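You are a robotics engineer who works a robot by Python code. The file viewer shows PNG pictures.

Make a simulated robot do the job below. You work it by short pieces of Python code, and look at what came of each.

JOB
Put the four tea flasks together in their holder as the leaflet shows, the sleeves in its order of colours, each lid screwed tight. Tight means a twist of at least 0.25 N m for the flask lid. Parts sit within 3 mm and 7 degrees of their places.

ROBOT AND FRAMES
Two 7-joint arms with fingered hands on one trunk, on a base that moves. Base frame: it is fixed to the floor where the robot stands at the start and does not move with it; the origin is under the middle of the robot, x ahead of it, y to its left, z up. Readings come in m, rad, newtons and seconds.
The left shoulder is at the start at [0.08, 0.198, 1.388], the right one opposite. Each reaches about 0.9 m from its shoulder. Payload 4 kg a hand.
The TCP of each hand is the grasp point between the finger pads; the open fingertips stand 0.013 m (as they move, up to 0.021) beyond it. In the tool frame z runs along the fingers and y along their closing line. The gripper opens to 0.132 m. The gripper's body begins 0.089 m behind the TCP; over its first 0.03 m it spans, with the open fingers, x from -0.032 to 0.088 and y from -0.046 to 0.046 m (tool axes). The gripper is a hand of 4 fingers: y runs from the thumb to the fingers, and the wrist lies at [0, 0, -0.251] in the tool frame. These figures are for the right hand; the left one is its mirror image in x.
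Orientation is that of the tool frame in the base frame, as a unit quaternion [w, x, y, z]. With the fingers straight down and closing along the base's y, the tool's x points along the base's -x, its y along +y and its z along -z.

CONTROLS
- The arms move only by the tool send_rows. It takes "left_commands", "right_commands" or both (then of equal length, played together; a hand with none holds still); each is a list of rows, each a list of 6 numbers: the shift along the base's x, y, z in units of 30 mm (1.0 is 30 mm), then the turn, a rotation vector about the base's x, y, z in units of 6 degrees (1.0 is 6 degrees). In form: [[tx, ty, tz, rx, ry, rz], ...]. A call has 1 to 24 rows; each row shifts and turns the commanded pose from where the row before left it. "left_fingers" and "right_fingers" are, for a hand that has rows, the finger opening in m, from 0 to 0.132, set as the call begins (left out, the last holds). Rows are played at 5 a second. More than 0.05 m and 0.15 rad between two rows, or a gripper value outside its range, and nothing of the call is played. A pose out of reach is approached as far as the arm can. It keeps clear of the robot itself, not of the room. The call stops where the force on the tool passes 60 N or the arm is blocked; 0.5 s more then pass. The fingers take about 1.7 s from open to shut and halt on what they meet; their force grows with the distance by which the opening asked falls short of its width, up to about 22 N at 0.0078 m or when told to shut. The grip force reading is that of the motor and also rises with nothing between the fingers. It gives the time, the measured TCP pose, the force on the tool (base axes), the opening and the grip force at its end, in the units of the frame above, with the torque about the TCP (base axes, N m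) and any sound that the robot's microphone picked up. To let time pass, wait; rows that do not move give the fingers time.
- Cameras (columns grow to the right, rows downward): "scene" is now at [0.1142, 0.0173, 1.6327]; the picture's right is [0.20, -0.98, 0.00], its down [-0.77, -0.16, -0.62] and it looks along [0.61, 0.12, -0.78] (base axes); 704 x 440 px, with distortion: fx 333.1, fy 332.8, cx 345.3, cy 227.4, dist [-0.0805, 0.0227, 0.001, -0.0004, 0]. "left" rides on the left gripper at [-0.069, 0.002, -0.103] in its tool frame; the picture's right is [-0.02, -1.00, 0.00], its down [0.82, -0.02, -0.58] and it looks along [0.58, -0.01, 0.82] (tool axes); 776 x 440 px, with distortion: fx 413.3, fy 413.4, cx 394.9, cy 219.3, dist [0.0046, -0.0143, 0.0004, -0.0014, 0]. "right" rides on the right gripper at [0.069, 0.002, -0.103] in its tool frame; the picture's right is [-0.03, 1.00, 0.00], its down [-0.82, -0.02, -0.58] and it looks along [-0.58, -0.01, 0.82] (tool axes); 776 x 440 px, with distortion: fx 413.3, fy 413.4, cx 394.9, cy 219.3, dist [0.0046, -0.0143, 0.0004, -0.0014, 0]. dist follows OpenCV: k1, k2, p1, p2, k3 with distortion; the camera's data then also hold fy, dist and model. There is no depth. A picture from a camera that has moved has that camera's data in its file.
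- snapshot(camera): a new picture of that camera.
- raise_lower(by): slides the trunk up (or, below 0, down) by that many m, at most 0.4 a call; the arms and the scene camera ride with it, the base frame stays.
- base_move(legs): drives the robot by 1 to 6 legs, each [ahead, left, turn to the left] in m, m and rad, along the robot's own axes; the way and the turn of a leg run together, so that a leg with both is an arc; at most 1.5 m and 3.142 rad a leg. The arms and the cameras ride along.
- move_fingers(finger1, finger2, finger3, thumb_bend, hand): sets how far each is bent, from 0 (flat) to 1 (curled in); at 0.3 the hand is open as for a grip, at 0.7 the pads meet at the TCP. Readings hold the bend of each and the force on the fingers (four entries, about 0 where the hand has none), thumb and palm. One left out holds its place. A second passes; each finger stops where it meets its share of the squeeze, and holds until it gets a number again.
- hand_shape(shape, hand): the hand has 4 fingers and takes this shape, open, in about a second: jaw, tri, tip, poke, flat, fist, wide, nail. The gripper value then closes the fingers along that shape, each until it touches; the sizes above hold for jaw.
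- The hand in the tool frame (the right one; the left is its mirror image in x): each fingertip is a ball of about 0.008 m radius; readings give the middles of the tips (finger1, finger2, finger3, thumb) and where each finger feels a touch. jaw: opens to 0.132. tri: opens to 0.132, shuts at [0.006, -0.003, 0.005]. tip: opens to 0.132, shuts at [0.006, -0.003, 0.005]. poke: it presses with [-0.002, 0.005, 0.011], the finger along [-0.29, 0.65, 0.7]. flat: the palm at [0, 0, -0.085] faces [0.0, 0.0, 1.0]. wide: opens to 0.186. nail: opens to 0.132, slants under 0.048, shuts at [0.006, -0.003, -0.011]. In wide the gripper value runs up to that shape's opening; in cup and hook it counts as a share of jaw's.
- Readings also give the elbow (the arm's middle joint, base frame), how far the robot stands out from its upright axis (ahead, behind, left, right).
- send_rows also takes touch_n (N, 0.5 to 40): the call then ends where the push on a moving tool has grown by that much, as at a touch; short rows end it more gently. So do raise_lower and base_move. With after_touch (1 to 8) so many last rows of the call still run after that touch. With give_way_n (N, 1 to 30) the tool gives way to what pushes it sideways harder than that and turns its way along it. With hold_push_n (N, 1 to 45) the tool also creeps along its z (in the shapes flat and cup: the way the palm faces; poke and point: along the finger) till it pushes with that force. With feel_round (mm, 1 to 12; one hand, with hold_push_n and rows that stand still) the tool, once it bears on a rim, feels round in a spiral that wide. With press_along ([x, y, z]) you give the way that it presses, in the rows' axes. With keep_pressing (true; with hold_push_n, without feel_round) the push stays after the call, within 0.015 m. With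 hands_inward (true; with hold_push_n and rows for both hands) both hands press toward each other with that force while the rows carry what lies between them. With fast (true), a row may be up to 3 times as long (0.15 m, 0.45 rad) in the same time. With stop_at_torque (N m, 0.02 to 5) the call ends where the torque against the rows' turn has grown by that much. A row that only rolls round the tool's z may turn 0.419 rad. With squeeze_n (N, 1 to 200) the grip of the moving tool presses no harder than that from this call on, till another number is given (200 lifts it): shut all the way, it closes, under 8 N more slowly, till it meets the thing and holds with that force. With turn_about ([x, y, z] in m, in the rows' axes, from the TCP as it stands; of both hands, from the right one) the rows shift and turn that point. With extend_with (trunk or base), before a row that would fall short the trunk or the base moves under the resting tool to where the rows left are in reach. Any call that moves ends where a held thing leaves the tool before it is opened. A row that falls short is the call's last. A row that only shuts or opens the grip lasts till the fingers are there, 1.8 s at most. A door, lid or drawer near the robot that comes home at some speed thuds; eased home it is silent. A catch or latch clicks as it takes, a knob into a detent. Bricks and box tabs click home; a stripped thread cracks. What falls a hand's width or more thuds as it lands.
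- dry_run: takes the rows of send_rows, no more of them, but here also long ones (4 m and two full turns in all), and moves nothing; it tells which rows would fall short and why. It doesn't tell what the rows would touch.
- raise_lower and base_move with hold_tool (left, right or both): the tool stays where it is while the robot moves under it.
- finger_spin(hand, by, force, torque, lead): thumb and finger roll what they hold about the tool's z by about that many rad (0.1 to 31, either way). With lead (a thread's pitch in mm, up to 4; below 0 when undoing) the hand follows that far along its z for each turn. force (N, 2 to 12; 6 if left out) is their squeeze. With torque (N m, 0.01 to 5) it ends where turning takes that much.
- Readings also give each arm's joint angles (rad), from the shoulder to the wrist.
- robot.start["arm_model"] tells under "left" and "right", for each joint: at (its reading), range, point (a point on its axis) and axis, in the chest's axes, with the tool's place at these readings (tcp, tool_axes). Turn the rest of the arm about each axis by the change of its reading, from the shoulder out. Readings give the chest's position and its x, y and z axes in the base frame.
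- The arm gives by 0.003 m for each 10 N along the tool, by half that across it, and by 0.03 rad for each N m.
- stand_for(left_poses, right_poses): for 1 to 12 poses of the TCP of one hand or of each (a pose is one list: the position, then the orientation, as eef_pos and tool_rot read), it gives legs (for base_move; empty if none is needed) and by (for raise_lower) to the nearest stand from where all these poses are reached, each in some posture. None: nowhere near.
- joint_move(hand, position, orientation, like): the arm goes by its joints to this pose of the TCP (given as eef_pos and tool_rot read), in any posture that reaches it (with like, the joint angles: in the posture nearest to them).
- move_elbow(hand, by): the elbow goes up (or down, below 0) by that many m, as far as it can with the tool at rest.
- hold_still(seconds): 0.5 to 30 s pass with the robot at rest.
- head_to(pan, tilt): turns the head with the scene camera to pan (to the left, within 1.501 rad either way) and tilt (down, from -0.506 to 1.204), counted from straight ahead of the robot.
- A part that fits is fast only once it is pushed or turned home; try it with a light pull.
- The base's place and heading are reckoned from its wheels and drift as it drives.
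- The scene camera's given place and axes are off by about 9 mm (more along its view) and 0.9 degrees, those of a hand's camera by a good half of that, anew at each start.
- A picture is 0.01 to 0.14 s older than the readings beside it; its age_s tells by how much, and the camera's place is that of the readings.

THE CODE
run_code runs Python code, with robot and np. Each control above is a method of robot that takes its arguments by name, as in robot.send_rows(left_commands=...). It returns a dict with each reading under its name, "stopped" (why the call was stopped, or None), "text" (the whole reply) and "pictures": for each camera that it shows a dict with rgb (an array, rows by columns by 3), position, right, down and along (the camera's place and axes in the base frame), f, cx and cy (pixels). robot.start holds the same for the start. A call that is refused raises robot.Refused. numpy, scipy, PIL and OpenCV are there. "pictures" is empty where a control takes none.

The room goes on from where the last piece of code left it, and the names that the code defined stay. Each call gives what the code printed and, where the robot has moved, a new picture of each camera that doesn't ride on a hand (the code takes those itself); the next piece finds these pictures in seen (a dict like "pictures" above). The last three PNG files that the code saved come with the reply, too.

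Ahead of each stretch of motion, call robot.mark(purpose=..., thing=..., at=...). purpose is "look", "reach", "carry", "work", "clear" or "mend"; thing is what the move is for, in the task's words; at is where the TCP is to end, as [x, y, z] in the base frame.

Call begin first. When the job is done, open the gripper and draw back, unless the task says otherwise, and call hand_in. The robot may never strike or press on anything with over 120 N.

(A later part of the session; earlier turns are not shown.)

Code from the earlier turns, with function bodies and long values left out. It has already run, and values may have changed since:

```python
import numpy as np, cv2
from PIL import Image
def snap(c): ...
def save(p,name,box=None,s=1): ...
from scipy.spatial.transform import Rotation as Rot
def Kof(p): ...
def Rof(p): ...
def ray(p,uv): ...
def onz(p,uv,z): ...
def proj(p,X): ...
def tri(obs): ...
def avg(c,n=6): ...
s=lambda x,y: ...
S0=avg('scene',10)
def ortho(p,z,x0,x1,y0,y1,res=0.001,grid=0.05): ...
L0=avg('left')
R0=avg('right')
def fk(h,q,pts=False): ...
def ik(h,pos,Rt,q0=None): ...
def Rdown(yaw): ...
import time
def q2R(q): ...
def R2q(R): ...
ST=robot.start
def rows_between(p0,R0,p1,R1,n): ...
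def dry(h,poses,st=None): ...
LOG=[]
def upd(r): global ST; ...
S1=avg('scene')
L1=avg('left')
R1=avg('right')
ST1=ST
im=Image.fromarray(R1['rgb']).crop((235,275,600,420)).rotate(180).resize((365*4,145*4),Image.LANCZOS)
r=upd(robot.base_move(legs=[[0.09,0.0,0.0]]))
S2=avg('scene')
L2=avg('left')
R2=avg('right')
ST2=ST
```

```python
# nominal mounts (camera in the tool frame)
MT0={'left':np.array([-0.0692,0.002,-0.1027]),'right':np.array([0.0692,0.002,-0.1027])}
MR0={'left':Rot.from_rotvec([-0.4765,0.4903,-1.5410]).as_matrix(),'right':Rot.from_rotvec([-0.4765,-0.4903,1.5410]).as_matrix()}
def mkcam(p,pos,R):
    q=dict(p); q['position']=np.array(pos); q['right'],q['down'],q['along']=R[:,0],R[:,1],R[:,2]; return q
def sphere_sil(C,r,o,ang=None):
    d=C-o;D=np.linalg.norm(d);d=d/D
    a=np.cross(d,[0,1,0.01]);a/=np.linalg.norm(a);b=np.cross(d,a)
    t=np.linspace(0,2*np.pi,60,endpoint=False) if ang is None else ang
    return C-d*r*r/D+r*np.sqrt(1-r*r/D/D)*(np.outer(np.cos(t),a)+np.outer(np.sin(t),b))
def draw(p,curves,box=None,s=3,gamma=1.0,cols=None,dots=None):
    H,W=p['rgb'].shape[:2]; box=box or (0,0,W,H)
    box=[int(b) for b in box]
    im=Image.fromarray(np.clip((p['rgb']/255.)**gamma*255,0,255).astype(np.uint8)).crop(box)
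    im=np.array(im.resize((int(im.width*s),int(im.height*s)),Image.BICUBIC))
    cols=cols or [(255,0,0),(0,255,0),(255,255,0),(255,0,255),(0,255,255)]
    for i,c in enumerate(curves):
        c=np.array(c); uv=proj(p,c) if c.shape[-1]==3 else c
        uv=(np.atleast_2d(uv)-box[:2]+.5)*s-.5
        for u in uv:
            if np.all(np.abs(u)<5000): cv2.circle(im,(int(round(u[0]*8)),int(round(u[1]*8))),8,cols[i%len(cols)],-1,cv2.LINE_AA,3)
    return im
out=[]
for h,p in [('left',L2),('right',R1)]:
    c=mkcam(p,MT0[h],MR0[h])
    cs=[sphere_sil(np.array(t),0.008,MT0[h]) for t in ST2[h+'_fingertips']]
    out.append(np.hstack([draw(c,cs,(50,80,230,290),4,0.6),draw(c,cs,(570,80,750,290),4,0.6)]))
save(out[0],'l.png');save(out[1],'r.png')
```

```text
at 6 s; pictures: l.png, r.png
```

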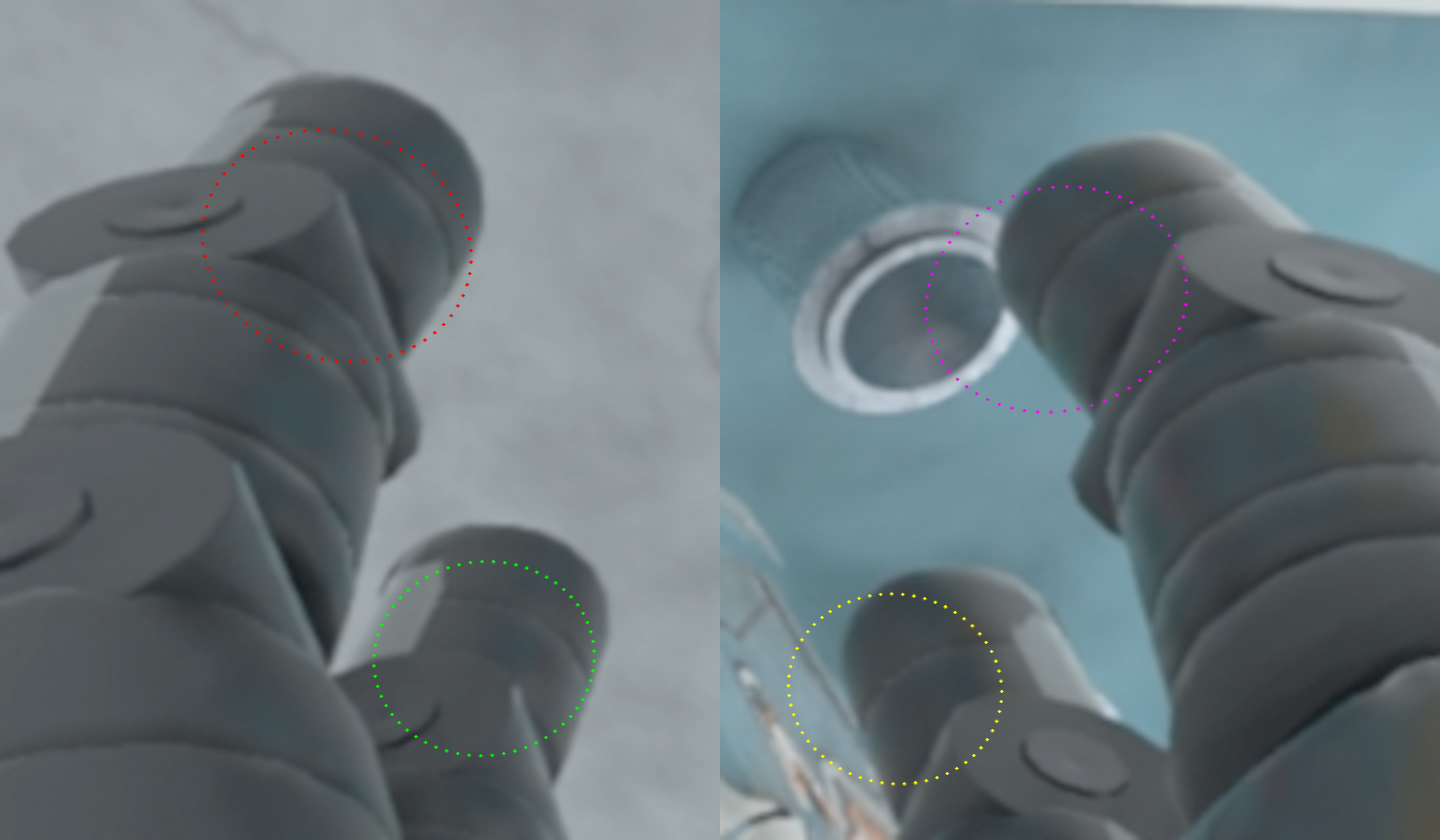

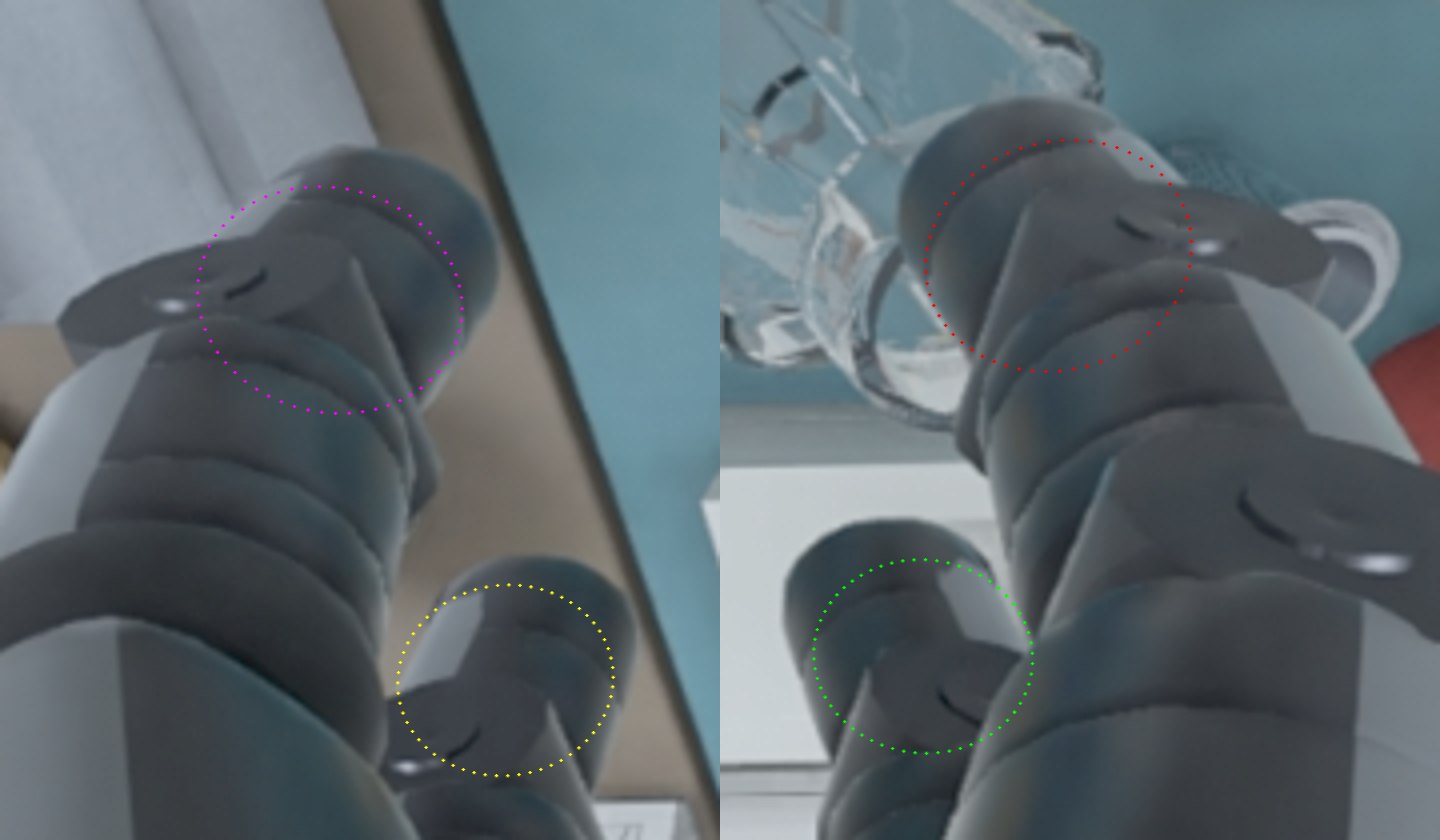

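```python
src=r'''
import numpy as np, cv2
from scipy.spatial.transform import Rotation as Rot
from scipy import ndimage as ndi
WY=-0.161; WO=np.array([0.840,0.055,0.0]); WR=Rot.from_rotvec([0,0,WY]).as_matrix()
def b2w(p): return (np.array(p,float)-WO)@WR
def w2b(p): return np.array(p,float)@WR.T+WO
def rv(v): return cv2.Rodrigues(np.array(v,float))[0]
def Rz(a): return np.array([[np.cos(a),-np.sin(a),0],[np.sin(a),np.cos(a),0],[0,0,1.]])
PAR={};PRI={};IMG={};OBS={}
def par(n,v,sig):
    v=np.atleast_1d(np.array(v,float)); PAR[n]=v.copy(); PRI[n]=(v.copy(),np.ones(len(v))*sig)
def addimg(name,cam,p,st=None,stand=None):
    pos=b2w(p['position']); R=WR.T@Rot.from_matrix(Rof(p)).as_matrix()
    d=dict(name=name,cam=cam,p=p,stand=stand,st=st)
    if cam!='scene':
        Rt=R@MR0[cam].T; t=pos-Rt@MT0[cam]
        if st is not None:
            R2=WR.T@q2R(st[cam+'_tool_rot']); t2=b2w(st[cam+'_eef_pos'])
            if np.linalg.norm(t2-t)<0.003:
                t=(t+t2)/2; Rt=rv(0.35*Rot.from_matrix(R2@Rt.T).as_rotvec())@Rt
            else: print('TCP and camera differ',t2-t)
        d['t']=t;d['R']=Rt
        par('n_'+name,np.zeros(6),np.array([.0004]*3+[.0009]*3))
    else:
        d['t']=pos;d['R']=R
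        par('n_'+name,np.zeros(6),np.array([.0006]*3+[.001]*3))
    IMG[name]=d
def imgdeps(name):
    d=IMG[name]; return ['n_'+name,'m_'+d['cam']]+(['s_'+d['stand']] if d['stand'] else [])
def toolpose(name,P=None):
    P=P or PAR; d=IMG[name]; n=P['n_'+name]
    t=d['t']+n[:3]; R=rv(n[3:])@d['R']
    if d['stand']:
        s=P['s_'+d['stand']]; Q=Rz(s[2]); c=np.array([-0.6,0.05,0]); t=Q@(t-c)+c+[s[0],s[1],0]; R=Q@R
    return t,R
def campose(name,P=None,tool=False):
    P=P or PAR; d=IMG[name]; m=P['m_'+d['cam']]
    t,R=(np.zeros(3),np.eye(3)) if tool else toolpose(name,P)
    if d['cam']!='scene': t=t+R@MT0[d['cam']]; R=R@MR0[d['cam']]
    return mkcam(d['p'],t+R@m[:3],R@rv(m[3:]))
def obsres(o,P):
    c=campose(o['img'],P,o.get('tool',False)); uv=proj(c,np.atleast_2d(o['fn'](P,c['position'])))
    if o.get('idx') is not None: uv=uv[o['idx']]
    e=uv-o['uv']
    return (e*o['n']).sum(1) if o.get('n') is not None else e.ravel()
def solve(free=None,iters=6,keys=None,verbose=False,cov=False):
    names=[n for n in PAR if free is None or n in free]
    off={};k=0
    for n in names: off[n]=k;k+=len(PAR[n])
    obs=[]
    for key,o in OBS.items():
        if keys is not None and key not in keys: continue
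        dp=[n for n in o['deps']+(['m_'+IMG[o['img']]['cam']] if o.get('tool') else imgdeps(o['img'])) if n in off]
        if dp and len(o['uv']): obs.append((o,dp))
    for it in range(iters):
        A=np.zeros((k,k));b=np.zeros(k)
        for n in names:
            i=np.arange(off[n],off[n]+len(PAR[n])); w=1/PRI[n][1]**2; A[i,i]+=w; b[i]-=w*(PAR[n]-PRI[n][0])
        for o,dp in obs:
            r0=obsres(o,PAR);J=[];I=[]
            for n in dp:
                for j in range(len(PAR[n])):
                    PAR[n][j]+=1e-6; J.append((obsres(o,PAR)-r0)/1e-6); PAR[n][j]-=1e-6; I.append(off[n]+j)
            J=np.array(J).T; c=o.get('c',1.0)*(1 if it>=iters//2 else 3)
            w=1/(1+(r0/c)**2)/o['sig']**2
            A[np.ix_(I,I)]+=J.T@(J*w[:,None]); b[I]-=J.T@(w*r0)
        dx=np.linalg.solve(A,b)
        for n in names: PAR[n]+=dx[off[n]:off[n]+len(PAR[n])]
    C=np.sqrt(np.diag(np.linalg.inv(A)))
    return {n:C[off[n]:off[n]+len(PAR[n])] for n in names}
def report(pat=''):
    for key,o in OBS.items():
        if pat in key and len(o['uv']):
            r=obsres(o,PAR); print('%s n=%d med=%.2f rms=%.2f'%(key,len(r),np.median(r),np.sqrt(np.mean(np.minimum(r*r,9)))),end=' | ')
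    print()
def ptobs(key,img,fn,deps,uv,sig=1.0,tool=False):
    OBS[img+':'+key]=dict(img=img,fn=fn,deps=deps,uv=np.atleast_2d(np.array(uv,float)),sig=sig,c=3*sig,tool=tool)
def findedges(rgb,uv,nrm,w,pol=None,minstr=3.0,chan=None):
    ts=np.arange(-w-1.5,w+1.51,0.25); im=rgb.astype(np.float32)
    tg=np.c_[-nrm[:,1],nrm[:,0]]; prof=0
    for a in (-1,0,1):
        Q=uv[:,None,:]+ts[None,:,None]*nrm[:,None,:]+a*tg[:,None,:]
        prof=prof+cv2.remap(im,Q[...,0].astype(np.float32),Q[...,1].astype(np.float32),cv2.INTER_CUBIC,borderMode=cv2.BORDER_REPLICATE)/3
    g=ndi.gaussian_filter1d(prof,2.0,axis=1,order=1)*4
    if pol is None: m=np.linalg.norm(g,axis=2)/np.sqrt(3)
    else:
        ch=np.ones(3)/3 if chan is None else np.array(chan,float); m=pol*(g@ch)
    out=np.full(len(uv),np.nan);stg=np.zeros(len(uv))
    for i in range(len(uv)):
        x=m[i]; pk=[j for j in range(5,len(ts)-5) if x[j]>=x[j-1] and x[j]>x[j+1] and x[j]>minstr]
        if not pk: continue
        j=max(pk,key=lambda j:x[j]*np.exp(-0.5*(ts[j]/(w*0.9))**2))
        dd=0.5*(x[j-1]-x[j+1])/(x[j-1]-2*x[j]+x[j+1]); out[i]=ts[j]+dd*0.25; stg[i]=x[j]
    return out,stg
def edgeobs(key,img,fn,deps,w=3,pol=None,chan=None,mask=None,sel=None,tool=False,closed=True,sig=0.5,neff=8,minstr=3.0,nrmfn=None,c=0.6):
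    """fn gives a polyline; normals point away from the curve's centre (pol=+1: brighter outside)."""
    cam=campose(img,None,tool); X=fn(PAR,cam['position']); uv=proj(cam,X)
    if closed: t=np.roll(uv,-1,0)-np.roll(uv,1,0)
    else: t=np.gradient(uv,axis=0)
    n=np.c_[t[:,1],-t[:,0]]; n/=np.linalg.norm(n,axis=1)[:,None]+1e-12
    if np.sum(((uv-uv.mean(0))*n))<0: n=-n
    H,W=cam['rgb'].shape[:2]
    ok=(uv[:,0]>3)&(uv[:,0]<W-4)&(uv[:,1]>3)&(uv[:,1]<H-4)&((X-cam['position'])@cam['along']>0.02)
    if mask is None: mask=IMG[img].get('mask') if not tool else None
    if mask is not None and mask is not False:
        ok&=~mask[np.clip(uv[:,1].round().astype(int),0,H-1),np.clip(uv[:,0].round().astype(int),0,W-1)]
    if sel is not None: ok&=sel(X,uv,n)
    idx=np.where(ok)[0]
    if len(idx)<3: OBS.pop(img+':'+key,None); return 0
    d,stg=findedges(cam['rgb'],uv[idx],n[idx],w,pol,minstr,chan); g=~np.isnan(d); idx=idx[g]
    if len(idx)<3: OBS.pop(img+':'+key,None); return 0
    OBS[img+':'+key]=dict(img=img,fn=fn,deps=deps,idx=idx,uv=uv[idx]+d[g,None]*n[idx],n=n[idx],sig=sig*np.sqrt(max(1,len(idx)/neff)),c=c,tool=tool)
    return len(idx)
def circ(x,y,z,r,n=48):
    t=np.linspace(0,2*np.pi,n,endpoint=False); return np.c_[x+r*np.cos(t),y+r*np.sin(t),np.full(n,z)]
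def rsq(x,y,z,yaw,a,r,b=None,ns=8,nc=4):
    b=a if b is None else b; P=[]
    for k in range(4):
        u,v=(a,b) if k%2==0 else (b,a)
        s=(np.arange(ns)+.5)/ns*2-1; L=np.c_[np.full(ns,u),s*(v-r)]
        if nc:
            t=(np.arange(nc)+.5)/nc*np.pi/2; L=np.r_[L,np.c_[u-r+r*np.cos(t),v-r+r*np.sin(t)]]
        P.append(L@Rz(yaw+k*np.pi/2)[:2,:2].T)
    P=np.vstack(P); return np.c_[P+[x,y],np.full(len(P),z)]
def show(img,box=None,s=2,gamma=0.8,extra=(),pat=''):
    cam=campose(img); cs=[];cols=[]
    for key,o in OBS.items():
        if o['img']==img and pat in key:
            c=campose(img,None,o.get('tool',False)); uv=proj(c,np.atleast_2d(o['fn'](PAR,c['position'])))
            if o.get('idx') is not None: uv=uv[o['idx']]
            cs+=[o['uv'],uv];cols+=[(0,255,0),(255,0,0)]
    for e in extra: cs.append(e);cols.append((255,255,0))
    return draw(cam,cs,box,s,gamma,cols)
'''
open('ba.py','w').write(src); exec(src)
par('m_left',np.zeros(6),np.array([.003,.003,.004]+[.006]*3)); par('m_right',np.zeros(6),np.array([.003,.003,.004]+[.006]*3)); par('m_scene',np.zeros(6),np.array([.006,.006,.008]+[.011]*3))
par('s_0',np.zeros(3),np.array([.008,.008,.008])); par('s_1',np.zeros(3),np.array([.003,.002,.003]))
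addimg('S0','scene',S0,None,'0');addimg('R0','right',R0,robot.start,'0')
addimg('S1','scene',S1,None,'1');addimg('R1','right',R1,ST1,'1');addimg('L1','left',L1,ST1,'1')
addimg('S2','scene',S2);addimg('R2','right',R2,ST2);addimg('L2','left',L2,ST2)
par('hold',[0,0,0.812,0],np.array([.05,.05,.05,.1])); par('hdim',[0.117,0.030,0.036,0.217],0.02)  # pitch, pocket half, screw x, screw y
def hp(P,u,v,dz=0):
    h=P['hold']; return Rz(h[3])@np.array([u,v,dz])+h[:3]
def pcorner(k,fx,ly): return lambda P,o:hp(P,fx*P['hdim'][1],(2.5-k)*P['hdim'][0]+ly*P['hdim'][1])
def screw(fx,ly): return lambda P,o:hp(P,fx*P['hdim'][2],ly*P['hdim'][3],0.0005)
def cv_(x0,y0,k): return lambda x,y:(x0+(x+.5)/k-.5,y0+(y+.5)/k-.5)
s0=cv_(220,90,5);s1=cv_(205,125,6);s2=cv_(0,0,2);h16=cv_(0,0,1.6)
HD=['hold','hdim']
for img,f,pts in [('S0',s0,{(1,1):(511,493),(-1,1):(466,564),(-1,-1):(1108,747),(1,-1):(1129,663)}),('R0',h16,{(-1,-1):(594,577),(1,-1):(586,629)}),
  ('S1',s1,{(1,1):(499,435),(-1,1):(486,572)}),('S2',s2,{(1,1):(571,455),(-1,1):(567,505)}),('L2',h16,{(-1,1):(991,100)}),
  ('R1',h16,{(-1,-1):(379,342),(1,-1):(406,432)}),('R2',h16,{(-1,-1):(331,190),(1,-1):(367,310),(-1,1):(1170,170)})]:
    for k,v in pts.items(): ptobs('man_screw%d%d'%k,img,screw(*k),HD,f(*v),0.7)
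for img,f,pts in [('S1',s1,{(1,1,1):(523,449),(1,1,-1):(648,449),(1,-1,1):(511,561),(1,-1,-1):(642,561),(2,1,1):(768,449),(2,1,-1):(895,449),(2,-1,1):(767,561),(2,-1,-1):(896,561)}),
  ('L2',h16,{(1,-1,1):(1023,87),(1,-1,-1):(1164,92)}),
  ('R1',h16,{(4,-1,-1):(401,350),(4,-1,1):(499,348),(4,1,-1):(421,424),(4,1,1):(512,422),(3,-1,-1):(591,346),(3,-1,1):(690,344),(3,1,-1):(598,420),(3,1,1):(689,418),(2,-1,-1):(781,341),(2,-1,1):(884,338),(2,1,-1):(774,417),(2,1,1):(867,415)}),
  ('R2',h16,{(4,-1,-1):(356,201),(4,-1,1):(471,198),(4,1,-1):(385,300),(4,1,1):(488,297),(3,-1,-1):(578,196),(3,-1,1):(694,192),(3,1,-1):(585,296),(3,1,1):(692,293),(2,-1,-1):(802,190),(2,-1,1):(920,187),(2,1,-1):(789,291),(2,1,1):(896,288)})]:
    for k,v in pts.items(): ptobs('man_pc%d%d%d'%k,img,pcorner(*k),HD,f(*v),1.0)
par('liddim',[0.805,0.025],0.03);par('sldim',[0.84,0.032,0.010,0.003],0.03);par('strdim',[0.83,0.015,0.012,0.825,0.021],0.03);par('ringdim',[0.795,0.02,0.015],0.03);par('fldim',[0.939,0.02,0.017],0.03)
INIT={'lid1':(.233,.320),'lid2':(-.224,.325),'lid3':(-.115,-.011),'lid4':(-.106,-.15),'str1':(.055,.306),'str2':(-.092,.208),'str3':(-.199,.15),'str4':(-.21,-.203),
 'ring1':(-.279,.252),'ring2':(-.279,.186),'ring3':(-.279,.12),'ring4':(-.279,.054),'slY':(.169,.243,0),'slR':(-.039,.31,.45),'slG':(-.143,.328,0),'slB':(-.211,0,0),
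 'flA':(.121,.324,0),'flB':(-.186,.229,0),'flC':(-.155,.078,0),'flD':(-.207,-.11,0)}
DIM={'li':'liddim','st':'strdim','ri':'ringdim','sl':'sldim','fl':'fldim'}
for n,v in INIT.items(): par(n,v,np.array([.05,.05,.5])[:len(v)])
def top(n): return lambda P,o:np.array([P[n][0],P[n][1],P[DIM[n[:2]]][0]])
MAN={'S0':(s0,{'flA':(405,243),'flC':(592,622),'flD':(899,793),'lid1':(489,303),'lid3':(756,757),'lid4':(978,812),'str1':(405,431),'str2':(443,614),'str3':(457,765),'str4':(1033,966),'ring2':(351,884),'ring3':(452,919),'ring4':(556,956),'slY':(548,345),'slR':(338,510),'slB':(690,850)}),
'R0':(h16,{'lid4':(689,516),'lid3':(866,527),'str4':(637,431),'flD':(811,597)}),
'S1':(s1,{'lid1':(336,133),'lid2':(196,985),'lid3':(994,740),'flA':(230,129),'flC':(777,685),'flD':(1292,815),'flB':(358,770),'str1':(314,392),'str2':(496,675),'str3':(621,909),'ring1':(373,1119),'ring2':(531,1120),'ring3':(690,1120),'ring4':(849,1120),'slY':(465,193),'slR':(270,557),'slG':(203,772),'slB':(985,922)}),
'S2':(s2,{'lid1':(513,341),'lid2':(464,654),'lid3':(744,566),'lid4':(851,559),'ring1':(526,704),'ring2':(581,705),'ring3':(637,706),'ring4':(693,707),'str2':(569,545),'str3':(613,632),'str1':(507,440),'flD':(851,608),'flC':(667,562),'flB':(521,592),'flA':(476,353)}),
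'L1':(h16,{'lid2':(706,286),'ring1':(841,371),'slG':(734,147)}),'L2':(h16,{'lid2':(693,428),'ring1':(811,491),'slG':(713,344),'str2':(993,254),'flB':(955,566)}),
'R1':(h16,{'lid3':(719,203),'lid4':(469,221),'flD':(456,113)})}
for img,(f,pts) in MAN.items():
    for n,v in pts.items(): ptobs('man_'+n,img,top(n),[n,DIM[n[:2]]],f(*v),1.0 if img[0]=='S' else 2.0)
sd=solve(iters=8)
for n in PAR:
    if n[:2]!='n_': print(n,PAR[n],sd[n])
```

```text
m_left [-0.0021 -0.0008  0.0023  0.0013 -0.0038 -0.0016] [0.0025 0.0025 0.0027 0.0054 0.0051 0.0049]
m_right [-0.001   0.0014 -0.0006 -0.0052 -0.0016  0.0023] [0.0024 0.0024 0.0026 0.0035 0.0033 0.0035]
m_scene [ 0.0002 -0.0001 -0.0048 -0.0002 -0.001   0.0024] [0.0041 0.004  0.0045 0.0044 0.0046 0.0043]
s_0 [0.0025 0.0029 0.0008] [0.0027 0.0025 0.0033]
s_1 [-0.0008 -0.0003  0.0002] [0.0009 0.001  0.0016]
hold [-0.0109  0.0021  0.8272 -0.0033] [0.0025 0.0025 0.0035 0.0042]
hdim [0.1149 0.0298 0.036  0.2132] [0.0008 0.0002 0.0004 0.0015]
liddim [0.8197 0.025 ] [0.004 0.03 ]
sldim [0.852 0.032 0.01  0.003] [0.0042 0.03   0.03   0.03  ]
strdim [0.8469 0.015  0.012  0.825  0.021 ] [0.0039 0.03   0.03   0.03   0.03  ]
ringdim [0.8166 0.02   0.015 ] [0.0042 0.03   0.03  ]
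fldim [0.9462 0.02   0.017 ] [0.0031 0.03   0.03  ]
lid1 [0.2196 0.3178] [0.0048 0.0039]
lid2 [-0.2356  0.324 ] [0.0029 0.0028]
lid3 [-0.1258 -0.0114] [0.0028 0.0026]
lid4 [-0.1188 -0.1467] [0.0031 0.0032]
str1 [0.0388 0.2991] [0.0036 0.0033]
str2 [-0.1066  0.2032] [0.0026 0.0025]
str3 [-0.2124  0.1452] [0.0029 0.0027]
str4 [-0.2241 -0.2005] [0.0037 0.0035]
ring1 [-0.2903  0.2444] [0.003  0.0027]
ring2 [-0.2909  0.1809] [0.003  0.0028]
ring3 [-0.2914  0.1166] [0.003  0.0027]
ring4 [-0.2923  0.0524] [0.003  0.0028]
slY [0.1515 0.238  0.    ] [0.0051 0.0038 0.5   ]
slR [-0.0512  0.3063  0.45  ] [0.0039 0.0036 0.5   ]
slG [-0.1543  0.3227  0.    ] [0.0028 0.0027 0.5   ]
slB [-0.2208 -0.0021  0.    ] [0.0033 0.003  0.5   ]
flA [0.111  0.3225 0.    ] [0.0039 0.0034 0.5   ]
flB [-0.1931  0.2321  0.    ] [0.0027 0.0025 0.5   ]
flC [-0.1597  0.0794  0.    ] [0.0028 0.0026 0.5   ]
flD [-0.2114 -0.1086  0.    ] [0.0026 0.0028 0.5   ]
at 6 s; pictures: none, as the robot has not moved
```

```python
src2=r'''
par('tipr',[0.008],0.0002)
def fingermask(img,extra=0.0):
    d=IMG[img]; c=campose(img,None,True); M=np.zeros(c['rgb'].shape[:2],np.uint8)
    for t in d['st'][d['cam']+'_fingertips']:
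        t=np.array(t); sg=np.sign(t[1]); kn=np.array([t[0],sg*0.034,-0.092])
        mid=np.array([t[0],sg*(abs(t[1])*0.78+0.012),-0.04])
        for a,b,r0,r1 in [(t,mid,0.0092,0.0135),(mid,kn,0.0135,0.0135)]:
            for u in np.linspace(0,1,14):
                C=a+(b-a)*u; r=r0+(r1-r0)*min(1,2.5*u)+extra
                if (C-c['position'])@c['along']<r+0.006: continue
                uv=proj(mkcam(dict(c,dist=np.zeros(5)),c['position'],Rof(c)),sphere_sil(C,r,c['position']))
                cv2.fillConvexPoly(M,cv2.convexHull(np.clip(uv,-3000,3000).astype(np.int32)),1)
    d['mask']=M>0
def tipobs(img,which=(0,1,2,3),w=14):
    d=IMG[img]; h=d['cam']
    for i in which:
        t=np.array(d['st'][h+'_fingertips'][i]); key='tip_%s_%d_%s'%(h,i,img)
        par(key,t,0.0003)
        c=campose(img,None,True); side=np.sign(proj(c,np.array([t[0],0,t[2]]))[0]-proj(c,t)[0])
        def sel(X,uv,n,side=side):
            a=np.degrees(np.arctan2(n[:,0]*side,-n[:,1])); return (a>-12)&(a<88)
        edgeobs('tip%d'%i,img,(lambda key:lambda P,o:sphere_sil(P[key],P['tipr'][0],o))(key),[key,'tipr'],w=w,pol=1,tool=True,sel=sel,neff=4,minstr=2,c=1.0)
def lid_top(n): return lambda P,o:circ(P[n][0],P[n][1],P['liddim'][0],P['liddim'][1])
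def sl_out(n): return lambda P,o:rsq(P[n][0],P[n][1],P['sldim'][0],P[n][2],P['sldim'][1],P['sldim'][2])
def sl_in(n): return lambda P,o:rsq(P[n][0],P[n][1],P['sldim'][0],P[n][2],P['sldim'][1]-P['sldim'][3],P['sldim'][2]-P['sldim'][3])
def sl_bot(n): return lambda P,o:rsq(P[n][0],P[n][1],P['tab'][0],P[n][2],P['sldim'][1],P['sldim'][2])
def pocket(k):
    def f(P,o):
        c=hp(P,0,(2.5-k)*P['hdim'][0]); return rsq(c[0],c[1],c[2],P['hold'][3],P['hdim'][1],0.002,nc=0)
    return f
def hold_out(P,o):
    h=P['hold']; return rsq(h[0],h[1],h[2],h[3],P['hout'][0],0.003,P['hout'][1],ns=16,nc=0)
def str_fl(n): return lambda P,o:circ(P[n][0],P[n][1],P['strdim'][3],P['strdim'][4])
def str_in(n): return lambda P,o:circ(P[n][0],P[n][1],P['strdim'][0],P['strdim'][2])
def str_out(n): return lambda P,o:circ(P[n][0],P[n][1],P['strdim'][0],P['strdim'][1])
def ring_out(n): return lambda P,o:circ(P[n][0],P[n][1],P['ringdim'][0],P['ringdim'][1])
def fl_rim(n): return lambda P,o:circ(P[n][0],P[n][1],P['fldim'][0],P['fldim'][1])
def fl_bot(n): return lambda P,o:rsq(P[n][0],P[n][1],P['tab'][0],P[n][2],P['flb'][0],P['flb'][1])
def farside(img,n):
    o=campose(img)['position']; c=PAR[n][:2]; v=(c-o[:2])/np.linalg.norm(c-o[:2])
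    return lambda X,uv,nn:((X[:,:2]-c)@v)/np.linalg.norm(X[:,:2]-c,axis=1)>-0.1
'''
open('ba2.py','w').write(src2); exec(src2)
par('tab',[0.795],0.02);par('hout',[0.044,0.221],0.01);par('flb',[0.028,0.008],0.005)
for img in ['L1','L2','R0','R1','R2']: fingermask(img)
for w in (16,4,2):
    tipobs('L2',(0,1,2),w); tipobs('L1',(3,),w); tipobs('R1',(1,2,3),w); tipobs('R0',(0,),w)
    sd=solve(iters=4)
report('tip')
for n in ['m_left','m_right','m_scene','tipr','hold','hdim']: print(n,PAR[n],sd[n])
for img,nm in [('L2','l.png'),('R1','r.png')]:
    ex=[f(n)(PAR,None) for f,ns in [(lid_top,['lid2','lid3','lid4']),(sl_out,['slR','slG','slB']),(str_fl,['str2','str3','str4']),(ring_out,['ring1']),(fl_rim,['flB','flC','flD']),(pocket,[1,2,3,4])] for n in ns]+[hold_out(PAR,None)]
    im=show(img,None,2,0.7,ex); m=cv2.resize(IMG[img]['mask'].astype(np.uint8),None,fx=2,fy=2)>0; im[m,2]=np.minimum(255,im[m,2].astype(int)+50); save(im,nm)
```

```text
L2:tip0 n=18 med=0.01 rms=0.25 | L2:tip1 n=17 med=0.01 rms=0.18 | L2:tip2 n=17 med=0.07 rms=0.43 | L1:tip3 n=18 med=0.08 rms=0.33 | R1:tip1 n=17 med=-0.10 rms=0.38 | R1:tip2 n=13 med=0.13 rms=0.47 | R1:tip3 n=15 med=-0.16 rms=0.44 | R0:tip0 n=18 med=-0.16 rms=0.49 | 
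m_left [-0.0027  0.0029  0.0034  0.002  -0.0008 -0.0035] [0.0007 0.0006 0.0004 0.0044 0.0042 0.0021]
m_right [ 0.0001  0.0034 -0.0044 -0.0018 -0.0006  0.0019] [0.0005 0.0005 0.0004 0.0031 0.0028 0.0018]
m_scene [ 0.0003 -0.     -0.0064 -0.0002 -0.0028  0.0008] [0.0038 0.0037 0.0025 0.0042 0.0043 0.0034]
tipr [0.008] [0.0001]
hold [-0.013   0.0036  0.8311 -0.0024] [0.0008 0.0007 0.0011 0.0023]
hdim [0.1147 0.0298 0.0359 0.2129] [0.0004 0.0002 0.0003 0.0006]
at 6 s; pictures: l.png, r.png
```

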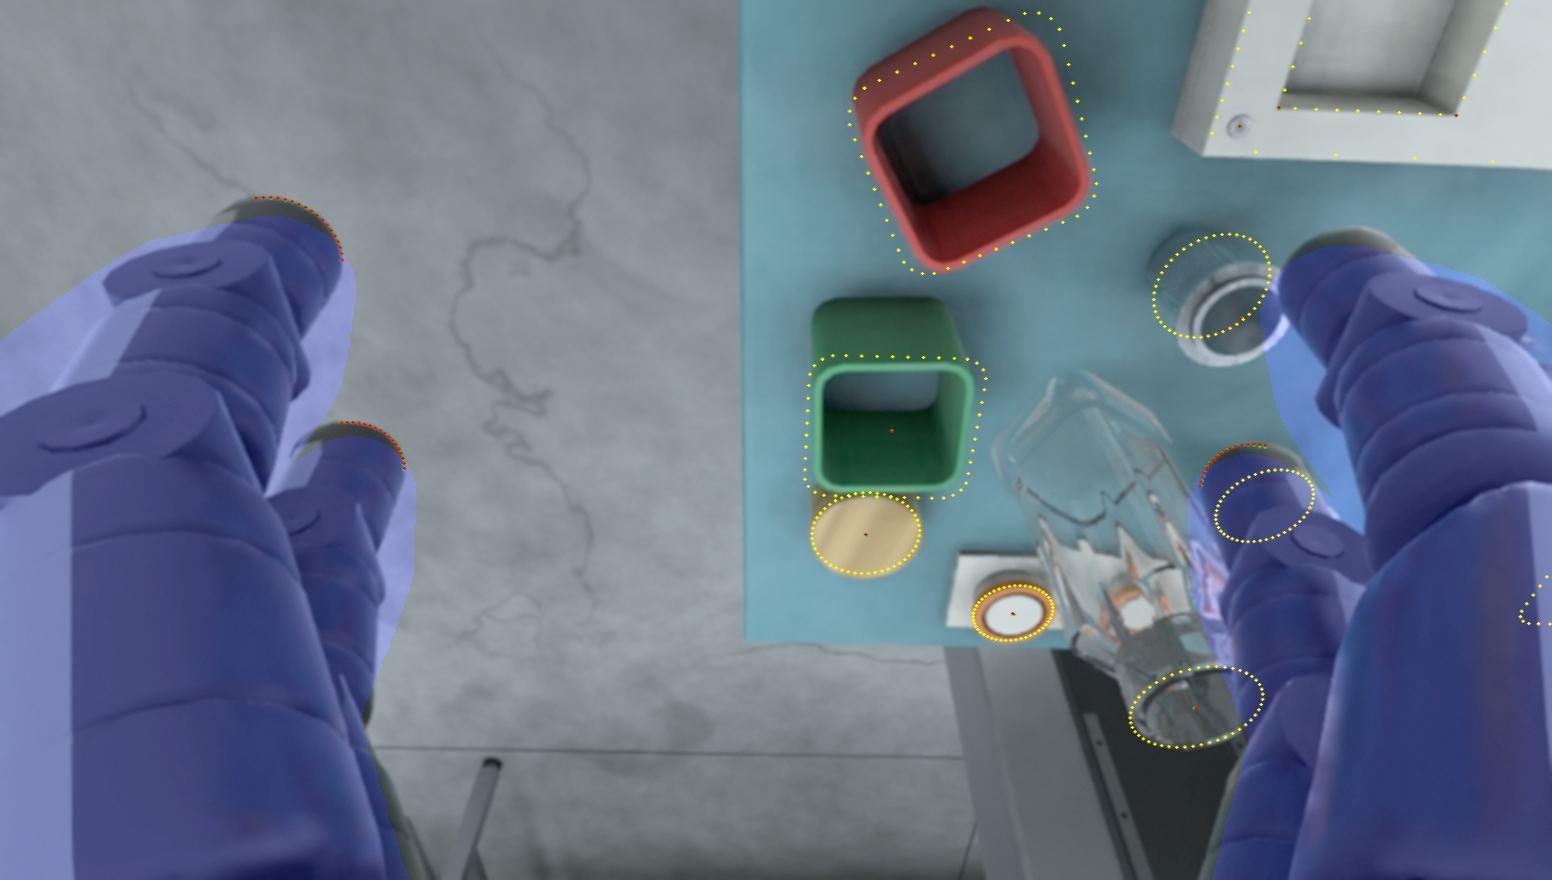

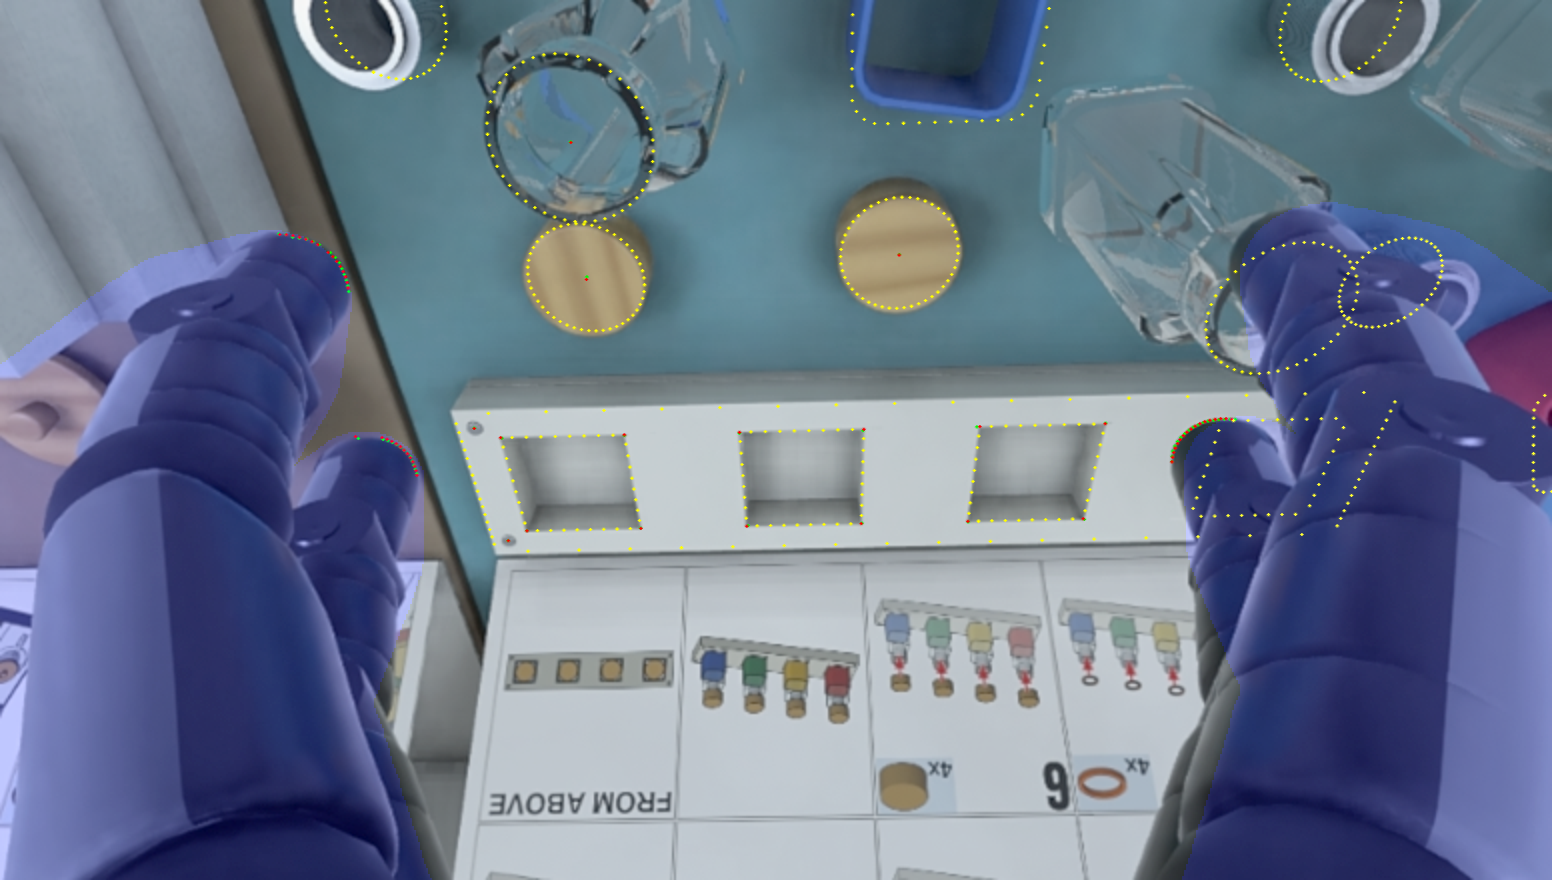

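```python
for img in ['L1','L2','R0','R1','R2']: fingermask(img,0.001)
# scene occlusion masks (arms)
def polymask(img,polys,k):
    M=np.zeros(IMG[img]['p']['rgb'].shape[:2],np.uint8)
    for p_ in polys: cv2.fillPoly(M,[(np.array(p_)/k).astype(np.int32)],1)
    IMG[img]['mask']=M>0
arms=[[(200,210),(390,280),(490,410),(485,465),(350,430),(450,620),(450,760),(0,880),(0,560)],[(780,220),(950,220),(1040,650),(1408,560),(1408,880),(900,880),(900,700),(850,515),(812,510),(812,462),(770,468),(735,505),(712,495),(715,432),(775,385)]]
polymask('S1',arms,2);polymask('S2',arms,2)
polymask('S0',[[(180,165),(250,200),(255,235),(288,272),(280,295),(235,265),(240,440),(0,440),(0,290)],[(445,212),(530,220),(555,440),(460,440),(392,335),(395,305),(425,282),(445,275)]],1)
PAR['sldim'][1:]=[0.0292,0.009,0.0027]; PAR['liddim'][1]=0.026; PAR['hout'][:]=[0.0455,0.2225]
PAR['strdim'][1:]=[0.0155,0.013,PAR['strdim'][0]-0.005,0.0205]; PAR['ringdim'][1]=0.0205; PAR['slB'][2]=-0.07; PAR['slG'][2]=0.02
VIS={'S0':'lid1 lid3 lid4 slY slR slB str2 str3 ring2 ring3 ring4 p1 p2 p3 p4','S1':'lid1 lid2 slY slR slG slB str1 str2 str3 ring1 ring2 ring3 ring4 p1 p2',
'S2':'lid1 lid2 lid3 lid4 slY slR slG slB str1 str2 str3 ring1 ring2 ring3 ring4 p1 p2 p3','L1':'lid2 slG str2 ring1','L2':'lid2 slG slR str2 ring1 p1',
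'R0':'lid4 slB str4 p2 p3 p4','R1':'lid3 lid4 slB str3 str4 p2 p3 p4','R2':'lid3 lid4 str2 p1 p2 p3 p4'}
def objobs(img,n,w):
    sc=IMG[img]['cam']=='scene'; sig=0.4 if sc else 0.5
    if n[:3]=='lid': edgeobs(n,img,lid_top(n),[n,'liddim'],w,pol=-1,chan=[1,0,-0.6],sig=sig)
    elif n[:2]=='sl':
        edgeobs(n+'o',img,sl_out(n),[n,'sldim'],w,sig=sig,sel=farside(img,n),minstr=2)
        if not sc:
            ch={'R':[1,0,0],'G':[0,1,0],'B':[0,0,1],'Y':[.5,.5,0]}[n[2]]
            edgeobs(n+'i',img,sl_in(n),[n,'sldim'],w,pol=1,chan=ch,sig=sig,minstr=2)
    elif n[:3]=='str':
        edgeobs(n+'f',img,str_fl(n),[n,'strdim'],w,pol=-1,chan=[1,0,0],sig=sig)
        if not sc: edgeobs(n+'i',img,str_in(n),[n,'strdim'],w,pol=1,sig=sig)
    elif n[:4]=='ring': edgeobs(n,img,ring_out(n),[n,'ringdim'],w,pol=-1,chan=[1,0,-1],sig=sig,sel=None if sc else farside(img,n))
    elif n[0]=='p': edgeobs(n,img,pocket(int(n[1])),HD,w,pol=1,sig=sig*1.5,minstr=2)
for w in (4,3,2):
    for img,ns in VIS.items():
        for n in ns.split(): objobs(img,n,w*(0.6 if img[0]=='S' else 1))
        edgeobs('hout',img,hold_out,['hold','hout'],w*(0.6 if img[0]=='S' else 1),pol=-1,sig=0.6) if img in('R1','R2','L2','S2') else None
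    if w==3:
        for k in list(OBS):
            if 'man_' in k and 'screw' not in k and 'man_fl' not in k: OBS[k]['sig']*=4
    t0=time.time(); sd=solve(iters=4); print(time.time()-t0)
report()
for n in PAR:
    if n[:2]!='n_' and n[:4]!='tip_': print(n,PAR[n],sd[n])
save(show('L2',(380,0,776,400),3.2),'l.png');save(show('R1',(100,0,776,300),2.3),'r.png');save(show('S2',(210,155,450,380),6),'s.png')
```

```text
:man_pc4-1-1 n=2 med=-0.59 rms=0.64 | R2:man_pc4-11 n=2 med=-0.36 rms=0.36 | R2:man_pc41-1 n=2 med=-0.47 rms=0.88 | R2:man_pc411 n=2 med=0.39 rms=0.47 | R2:man_pc3-1-1 n=2 med=-0.75 rms=0.75 | R2:man_pc3-11 n=2 med=-0.18 rms=0.23 | R2:man_pc31-1 n=2 med=-0.10 rms=0.10 | R2:man_pc311 n=2 med=-0.22 rms=0.55 | R2:man_pc2-1-1 n=2 med=-0.57 rms=0.58 | R2:man_pc2-11 n=2 med=-0.59 rms=0.61 | R2:man_pc21-1 n=2 med=-0.14 rms=0.32 | R2:man_pc211 n=2 med=0.04 rms=0.49 | S0:man_flA n=2 med=0.46 rms=0.56 | S0:man_flC n=2 med=0.16 rms=0.19 | S0:man_flD n=2 med=0.38 rms=0.38 | S0:man_lid1 n=2 med=-0.29 rms=0.29 | S0:man_lid3 n=2 med=0.02 rms=0.07 | S0:man_lid4 n=2 med=0.08 rms=0.21 | S0:man_str1 n=2 med=-0.15 rms=0.17 | S0:man_str2 n=2 med=-0.23 rms=0.26 | S0:man_str3 n=2 med=0.28 rms=0.32 | S0:man_str4 n=2 med=0.70 rms=0.72 | S0:man_ring2 n=2 med=-0.16 rms=0.18 | S0:man_ring3 n=2 med=-0.20 rms=0.21 | S0:man_ring4 n=2 med=-0.32 rms=0.34 | S0:man_slY n=2 med=-0.58 rms=0.58 | S0:man_slR n=2 med=-0.22 rms=0.47 | S0:man_slB n=2 med=-0.15 rms=0.16 | R0:man_lid4 n=2 med=1.91 rms=2.17 | R0:man_lid3 n=2 med=1.81 rms=1.87 | R0:man_str4 n=2 med=0.50 rms=0.50 | R0:man_flD n=2 med=-0.02 rms=0.33 | S1:man_lid1 n=2 med=-0.38 rms=0.41 | S1:man_lid2 n=2 med=-0.82 rms=0.82 | S1:man_lid3 n=2 med=-0.26 rms=0.36 | S1:man_flA n=2 med=0.18 rms=0.28 | S1:man_flC n=2 med=0.12 rms=0.39 | S1:man_flD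 n=2 med=0.03 rms=0.08 | S1:man_flB n=2 med=0.11 rms=0.33 | S1:man_str1 n=2 med=0.04 rms=0.27 | S1:man_str2 n=2 med=-0.25 rms=0.30 | S1:man_str3 n=2 med=-0.11 rms=0.15 | S1:man_ring1 n=2 med=-0.20 rms=0.20 | S1:man_ring2 n=2 med=-0.14 rms=0.15 | S1:man_ring3 n=2 med=-0.05 rms=0.05 | S1:man_ring4 n=2 med=-0.00 rms=0.01 | S1:man_slY n=2 med=-1.23 rms=1.24 | S1:man_slR n=2 med=0.38 rms=0.45 | S1:man_slG n=2 med=-0.14 rms=0.41 | S1:man_slB n=2 med=0.00 rms=0.50 | S2:man_lid1 n=2 med=0.35 rms=0.37 | S2:man_lid2 n=2 med=-0.49 rms=0.56 | S2:man_lid3 n=2 med=-0.13 rms=0.20 | S2:man_lid4 n=2 med=0.30 rms=0.36 | S2:man_ring1 n=2 med=-0.12 rms=0.12 | S2:man_ring2 n=2 med=-0.04 rms=0.20 | S2:man_ring3 n=2 med=-0.20 rms=0.30 | S2:man_ring4 n=2 med=-0.42 rms=0.58 | S2:man_str2 n=2 med=-0.30 rms=0.31 | S2:man_str3 n=2 med=-0.37 rms=0.40 | S2:man_str1 n=2 med=-0.27 rms=0.52 | S2:man_flD n=2 med=-0.13 rms=0.33 | S2:man_flC n=2 med=-0.22 rms=0.43 | S2:man_flB n=2 med=-0.53 rms=0.65 | S2:man_flA n=2 med=-0.47 rms=0.56 | L1:man_lid2 n=2 med=0.97 rms=1.16 | L1:man_ring1 n=2 med=0.02 rms=0.78 | L1:man_slG n=2 med=-0.30 rms=0.30 | L2:man_lid2 n=2 med=0.61 rms=0.96 | L2:man_ring1 n=2 med=-0.43 rms=0.48 | L2:man_slG n=2 med=-0.03 rms=0.25 | L2:man_str2 n=2 med=0.66 rms=1.29 | L2:man_flB n=2 med=0.65 rms=0.93 | R1:man_lid3 n=2 med=0.96 rms=1.18 | R1:man_lid4 n=2 med=0.88 rms=2.31 | R1:man_flD n=2 med=0.17 rms=0.33 | L2:tip0 n=18 med=0.04 rms=0.26 | L2:tip1 n=17 med=-0.04 rms=0.19 | L2:tip2 n=17 med=0.12 rms=0.44 | L1:tip3 n=18 med=0.08 rms=0.33 | R1:tip1 n=17 med=-0.13 rms=0.38 | R1:tip2 n=13 med=0.07 rms=0.53 | R1:tip3 n=15 med=-0.12 rms=0.45 | R0:tip0 n=18 med=-0.17 rms=0.49 | S0:lid1 n=48 med=0.17 rms=0.39 | S0:lid3 n=48 med=-0.00 rms=0.16 | S0:lid4 n=48 med=0.01 rms=0.38 | S0:slYo n=26 med=-0.20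 rms=0.49 | S0:slRo n=25 med=0.01 rms=0.15 | S0:slBo n=26 med=0.11 rms=0.19 | S0:str2f n=48 med=-0.24 rms=0.27 | S0:str3f n=48 med=-0.05 rms=0.17 | S0:ring2 n=35 med=-0.27 rms=0.35 | S0:ring3 n=48 med=-0.26 rms=0.30 | S0:ring4 n=48 med=-0.19 rms=0.25 | S0:p1 n=32 med=0.09 rms=0.12 | S0:p2 n=32 med=0.06 rms=0.11 | S0:p3 n=32 med=0.01 rms=0.12 | S0:p4 n=32 med=0.02 rms=0.15 | S1:lid1 n=38 med=0.22 rms=0.29 | S1:lid2 n=48 med=0.10 rms=0.15 | S1:slYo n=26 med=-0.13 rms=0.31 | S1:slRo n=14 med=-0.05 rms=0.20 | S1:slGo n=26 med=-0.04 rms=0.21 | S1:slBo n=25 med=0.15 rms=0.19 | S1:str1f n=48 med=-0.12 rms=0.20 | S1:str2f n=48 med=0.07 rms=0.14 | S1:str3f n=48 med=0.03 rms=0.09 | S1:ring1 n=48 med=-0.08 rms=0.13 | S1:ring2 n=48 med=-0.01 rms=0.10 | S1:ring3 n=48 med=-0.05 rms=0.08 | S1:ring4 n=48 med=0.02 rms=0.08 | S1:p1 n=32 med=0.07 rms=0.14 | S1:p2 n=32 med=0.20 rms=0.19 | S2:lid1 n=48 med=0.10 rms=0.32 | S2:lid2 n=32 med=0.17 rms=0.20 | S2:lid3 n=48 med=-0.03 rms=0.16 | S2:lid4 n=31 med=-0.06 rms=0.13 | S2:slYo n=25 med=0.00 rms=0.34 | S2:slRo n=25 med=-0.16 rms=0.23 | S2:slGo n=25 med=0.09 rms=0.15 | S2:slBo n=25 med=0.12 rms=0.17 | S2:str1f n=48 med=-0.02 rms=0.16 | S2:str2f n=48 med=0.04 rms=0.10 | S2:str3f n=48 med=0.05 rms=0.13 | S2:ring1 n=48 med=0.07 rms=0.13 | S2:ring2 n=48 med=0.03 rms=0.09 | S2:ring3 n=48 med=0.07 rms=0.11 | S2:ring4 n=48 med=0.10 rms=0.13 | S2:p1 n=32 med=0.01 rms=0.32 | S2:p2 n=32 med=-0.01 rms=0.10 | S2:p3 n=17 med=-0.05 rms=0.29 | S2:hout n=35 med=0.04 rms=0.26 | L1:lid2 n=48 med=0.05 rms=0.40 | L1:slGo n=26 med=0.03 rms=0.13 | L1:slGi n=48 med=0.00 rms=0.14 | L1:str2f n=28 med=-0.05 rms=0.12 | L1:str2i n=30 med=0.01 rms=0.12 | L1:ring1 n=25 med=0.28 rms=0.69 | L2:lid2 n=48 med=0.03 rms=0.26 | L2:slGo n=25 med=0.05 rms=0.12 | L2:slGi n=48 med=0.11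 rms=0.15 | L2:slRo n=25 med=-0.03 rms=0.15 | L2:slRi n=48 med=-0.00 rms=0.18 | L2:str2f n=32 med=-0.03 rms=0.33 | L2:str2i n=32 med=0.04 rms=0.07 | L2:ring1 n=25 med=0.05 rms=0.63 | L2:p1 n=16 med=-0.21 rms=0.23 | L2:hout n=12 med=0.07 rms=0.12 | R0:lid4 n=48 med=-0.07 rms=0.22 | R0:slBo n=11 med=-0.02 rms=0.07 | R0:slBi n=23 med=0.06 rms=0.11 | R0:str4f n=48 med=0.05 rms=0.26 | R0:str4i n=48 med=0.11 rms=0.14 | R0:p2 n=22 med=0.03 rms=0.14 | R0:p3 n=25 med=0.13 rms=0.19 | R0:p4 n=32 med=0.11 rms=0.16 | R1:lid3 n=48 med=-0.07 rms=0.25 | R1:lid4 n=48 med=-0.02 rms=0.26 | R1:slBo n=19 med=-0.10 rms=0.13 | R1:slBi n=26 med=-0.12 rms=0.25 | R1:str3f n=29 med=0.03 rms=0.09 | R1:str3i n=33 med=-0.09 rms=0.12 | R1:str4f n=28 med=-0.01 rms=0.08 | R1:str4i n=31 med=0.01 rms=0.10 | R1:p2 n=32 med=-0.04 rms=0.10 | R1:p3 n=32 med=0.04 rms=0.17 | R1:p4 n=32 med=-0.02 rms=0.14 | R1:hout n=42 med=0.04 rms=0.15 | R2:lid3 n=24 med=-0.11 rms=0.30 | R2:lid4 n=31 med=-0.00 rms=0.25 | R2:str2f n=24 med=0.03 rms=0.11 | R2:str2i n=26 med=-0.02 rms=0.08 | R2:p2 n=32 med=-0.07 rms=0.09 | R2:p3 n=32 med=-0.11 rms=0.18 | R2:p4 n=32 med=-0.09 rms=0.18 | R2:hout n=49 med=-0.07 rms=0.22 | 
m_left [-0.0031  0.0026  0.0032 -0.0002  0.0014 -0.0024] [0.0005 0.0004 0.0004 0.0025 0.0026 0.0017]
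m_right [ 0.0005  0.0034 -0.0041 -0.0007 -0.0025  0.0004] [0.0003 0.0003 0.0004 0.0015 0.0015 0.0013]
m_scene [ 0.0002  0.0003 -0.0047 -0.0003 -0.0018 -0.0008] [0.0023 0.0019 0.0011 0.0022 0.0026 0.0016]
s_0 [0.0048 0.003  0.0011] [0.0009 0.001  0.0014]
s_1 [-0.0005 -0.0006  0.0005] [0.0005 0.0006 0.0009]
hold [-0.0132  0.0029  0.8306 -0.0011] [0.0005 0.0005 0.0007 0.0017]
hdim [0.1149 0.03   0.0359 0.2127] [0.0002 0.0001 0.0003 0.0004]
liddim [0.8269 0.0256] [0.0008 0.0001]
sldim [0.8556 0.0265 0.0093 0.    ] [0.0007 0.0001 0.0003 0.0001]
strdim [0.8517 0.015  0.0137 0.8477 0.0205] [0.0007 0.03   0.0001 0.0007 0.0001]
ringdim [0.8208 0.0215 0.015 ] [0.001  0.0001 0.03  ]
fldim [0.9492 0.02   0.017 ] [0.0012 0.03   0.03  ]
lid1 [0.2118 0.3169] [0.0012 0.001 ]
lid2 [-0.2371  0.3233] [0.0007 0.0006]
lid3 [-0.1279 -0.0109] [0.0005 0.0004]
lid4 [-0.1203 -0.1458] [0.0006 0.0006]
str1 [0.0339 0.299 ] [0.0008 0.0007]
str2 [-0.1095  0.2036] [0.0005 0.0005]
str3 [-0.2141  0.1445] [0.0005 0.0005]
str4 [-0.2253 -0.2   ] [0.0006 0.0007]
ring1 [-0.2919  0.2439] [0.0007 0.0007]
ring2 [-0.292   0.1798] [0.0006 0.0007]
ring3 [-0.2922  0.116 ] [0.0006 0.0006]
ring4 [-0.2922  0.0522] [0.0006 0.0006]
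slY [ 0.1516  0.2422 -0.012 ] [0.001  0.0008 0.0345]
slR [-0.0559  0.3056  0.5373] [0.0005 0.0005 0.0085]
slG [-0.1568  0.3225  0.0417] [0.0005 0.0005 0.0069]
slB [-0.2223 -0.001  -0.1501] [0.0005 0.0005 0.0081]
flA [0.107 0.322 0.   ] [0.0024 0.0019 0.5   ]
flB [-0.1951  0.2317  0.    ] [0.0014 0.0012 0.5   ]
flC [-0.1613  0.0794  0.    ] [0.0016 0.0015 0.5   ]
flD [-0.2121 -0.1078  0.    ] [0.001  0.0009 0.5   ]
tipr [0.008] [0.0001]
tab [0.795] [0.02]
hout [0.046  0.2219] [0.0002 0.0004]
flb [0.028 0.008] [0.005 0.005]
at 6 s; pictures: l.png, r.png, s.png
```

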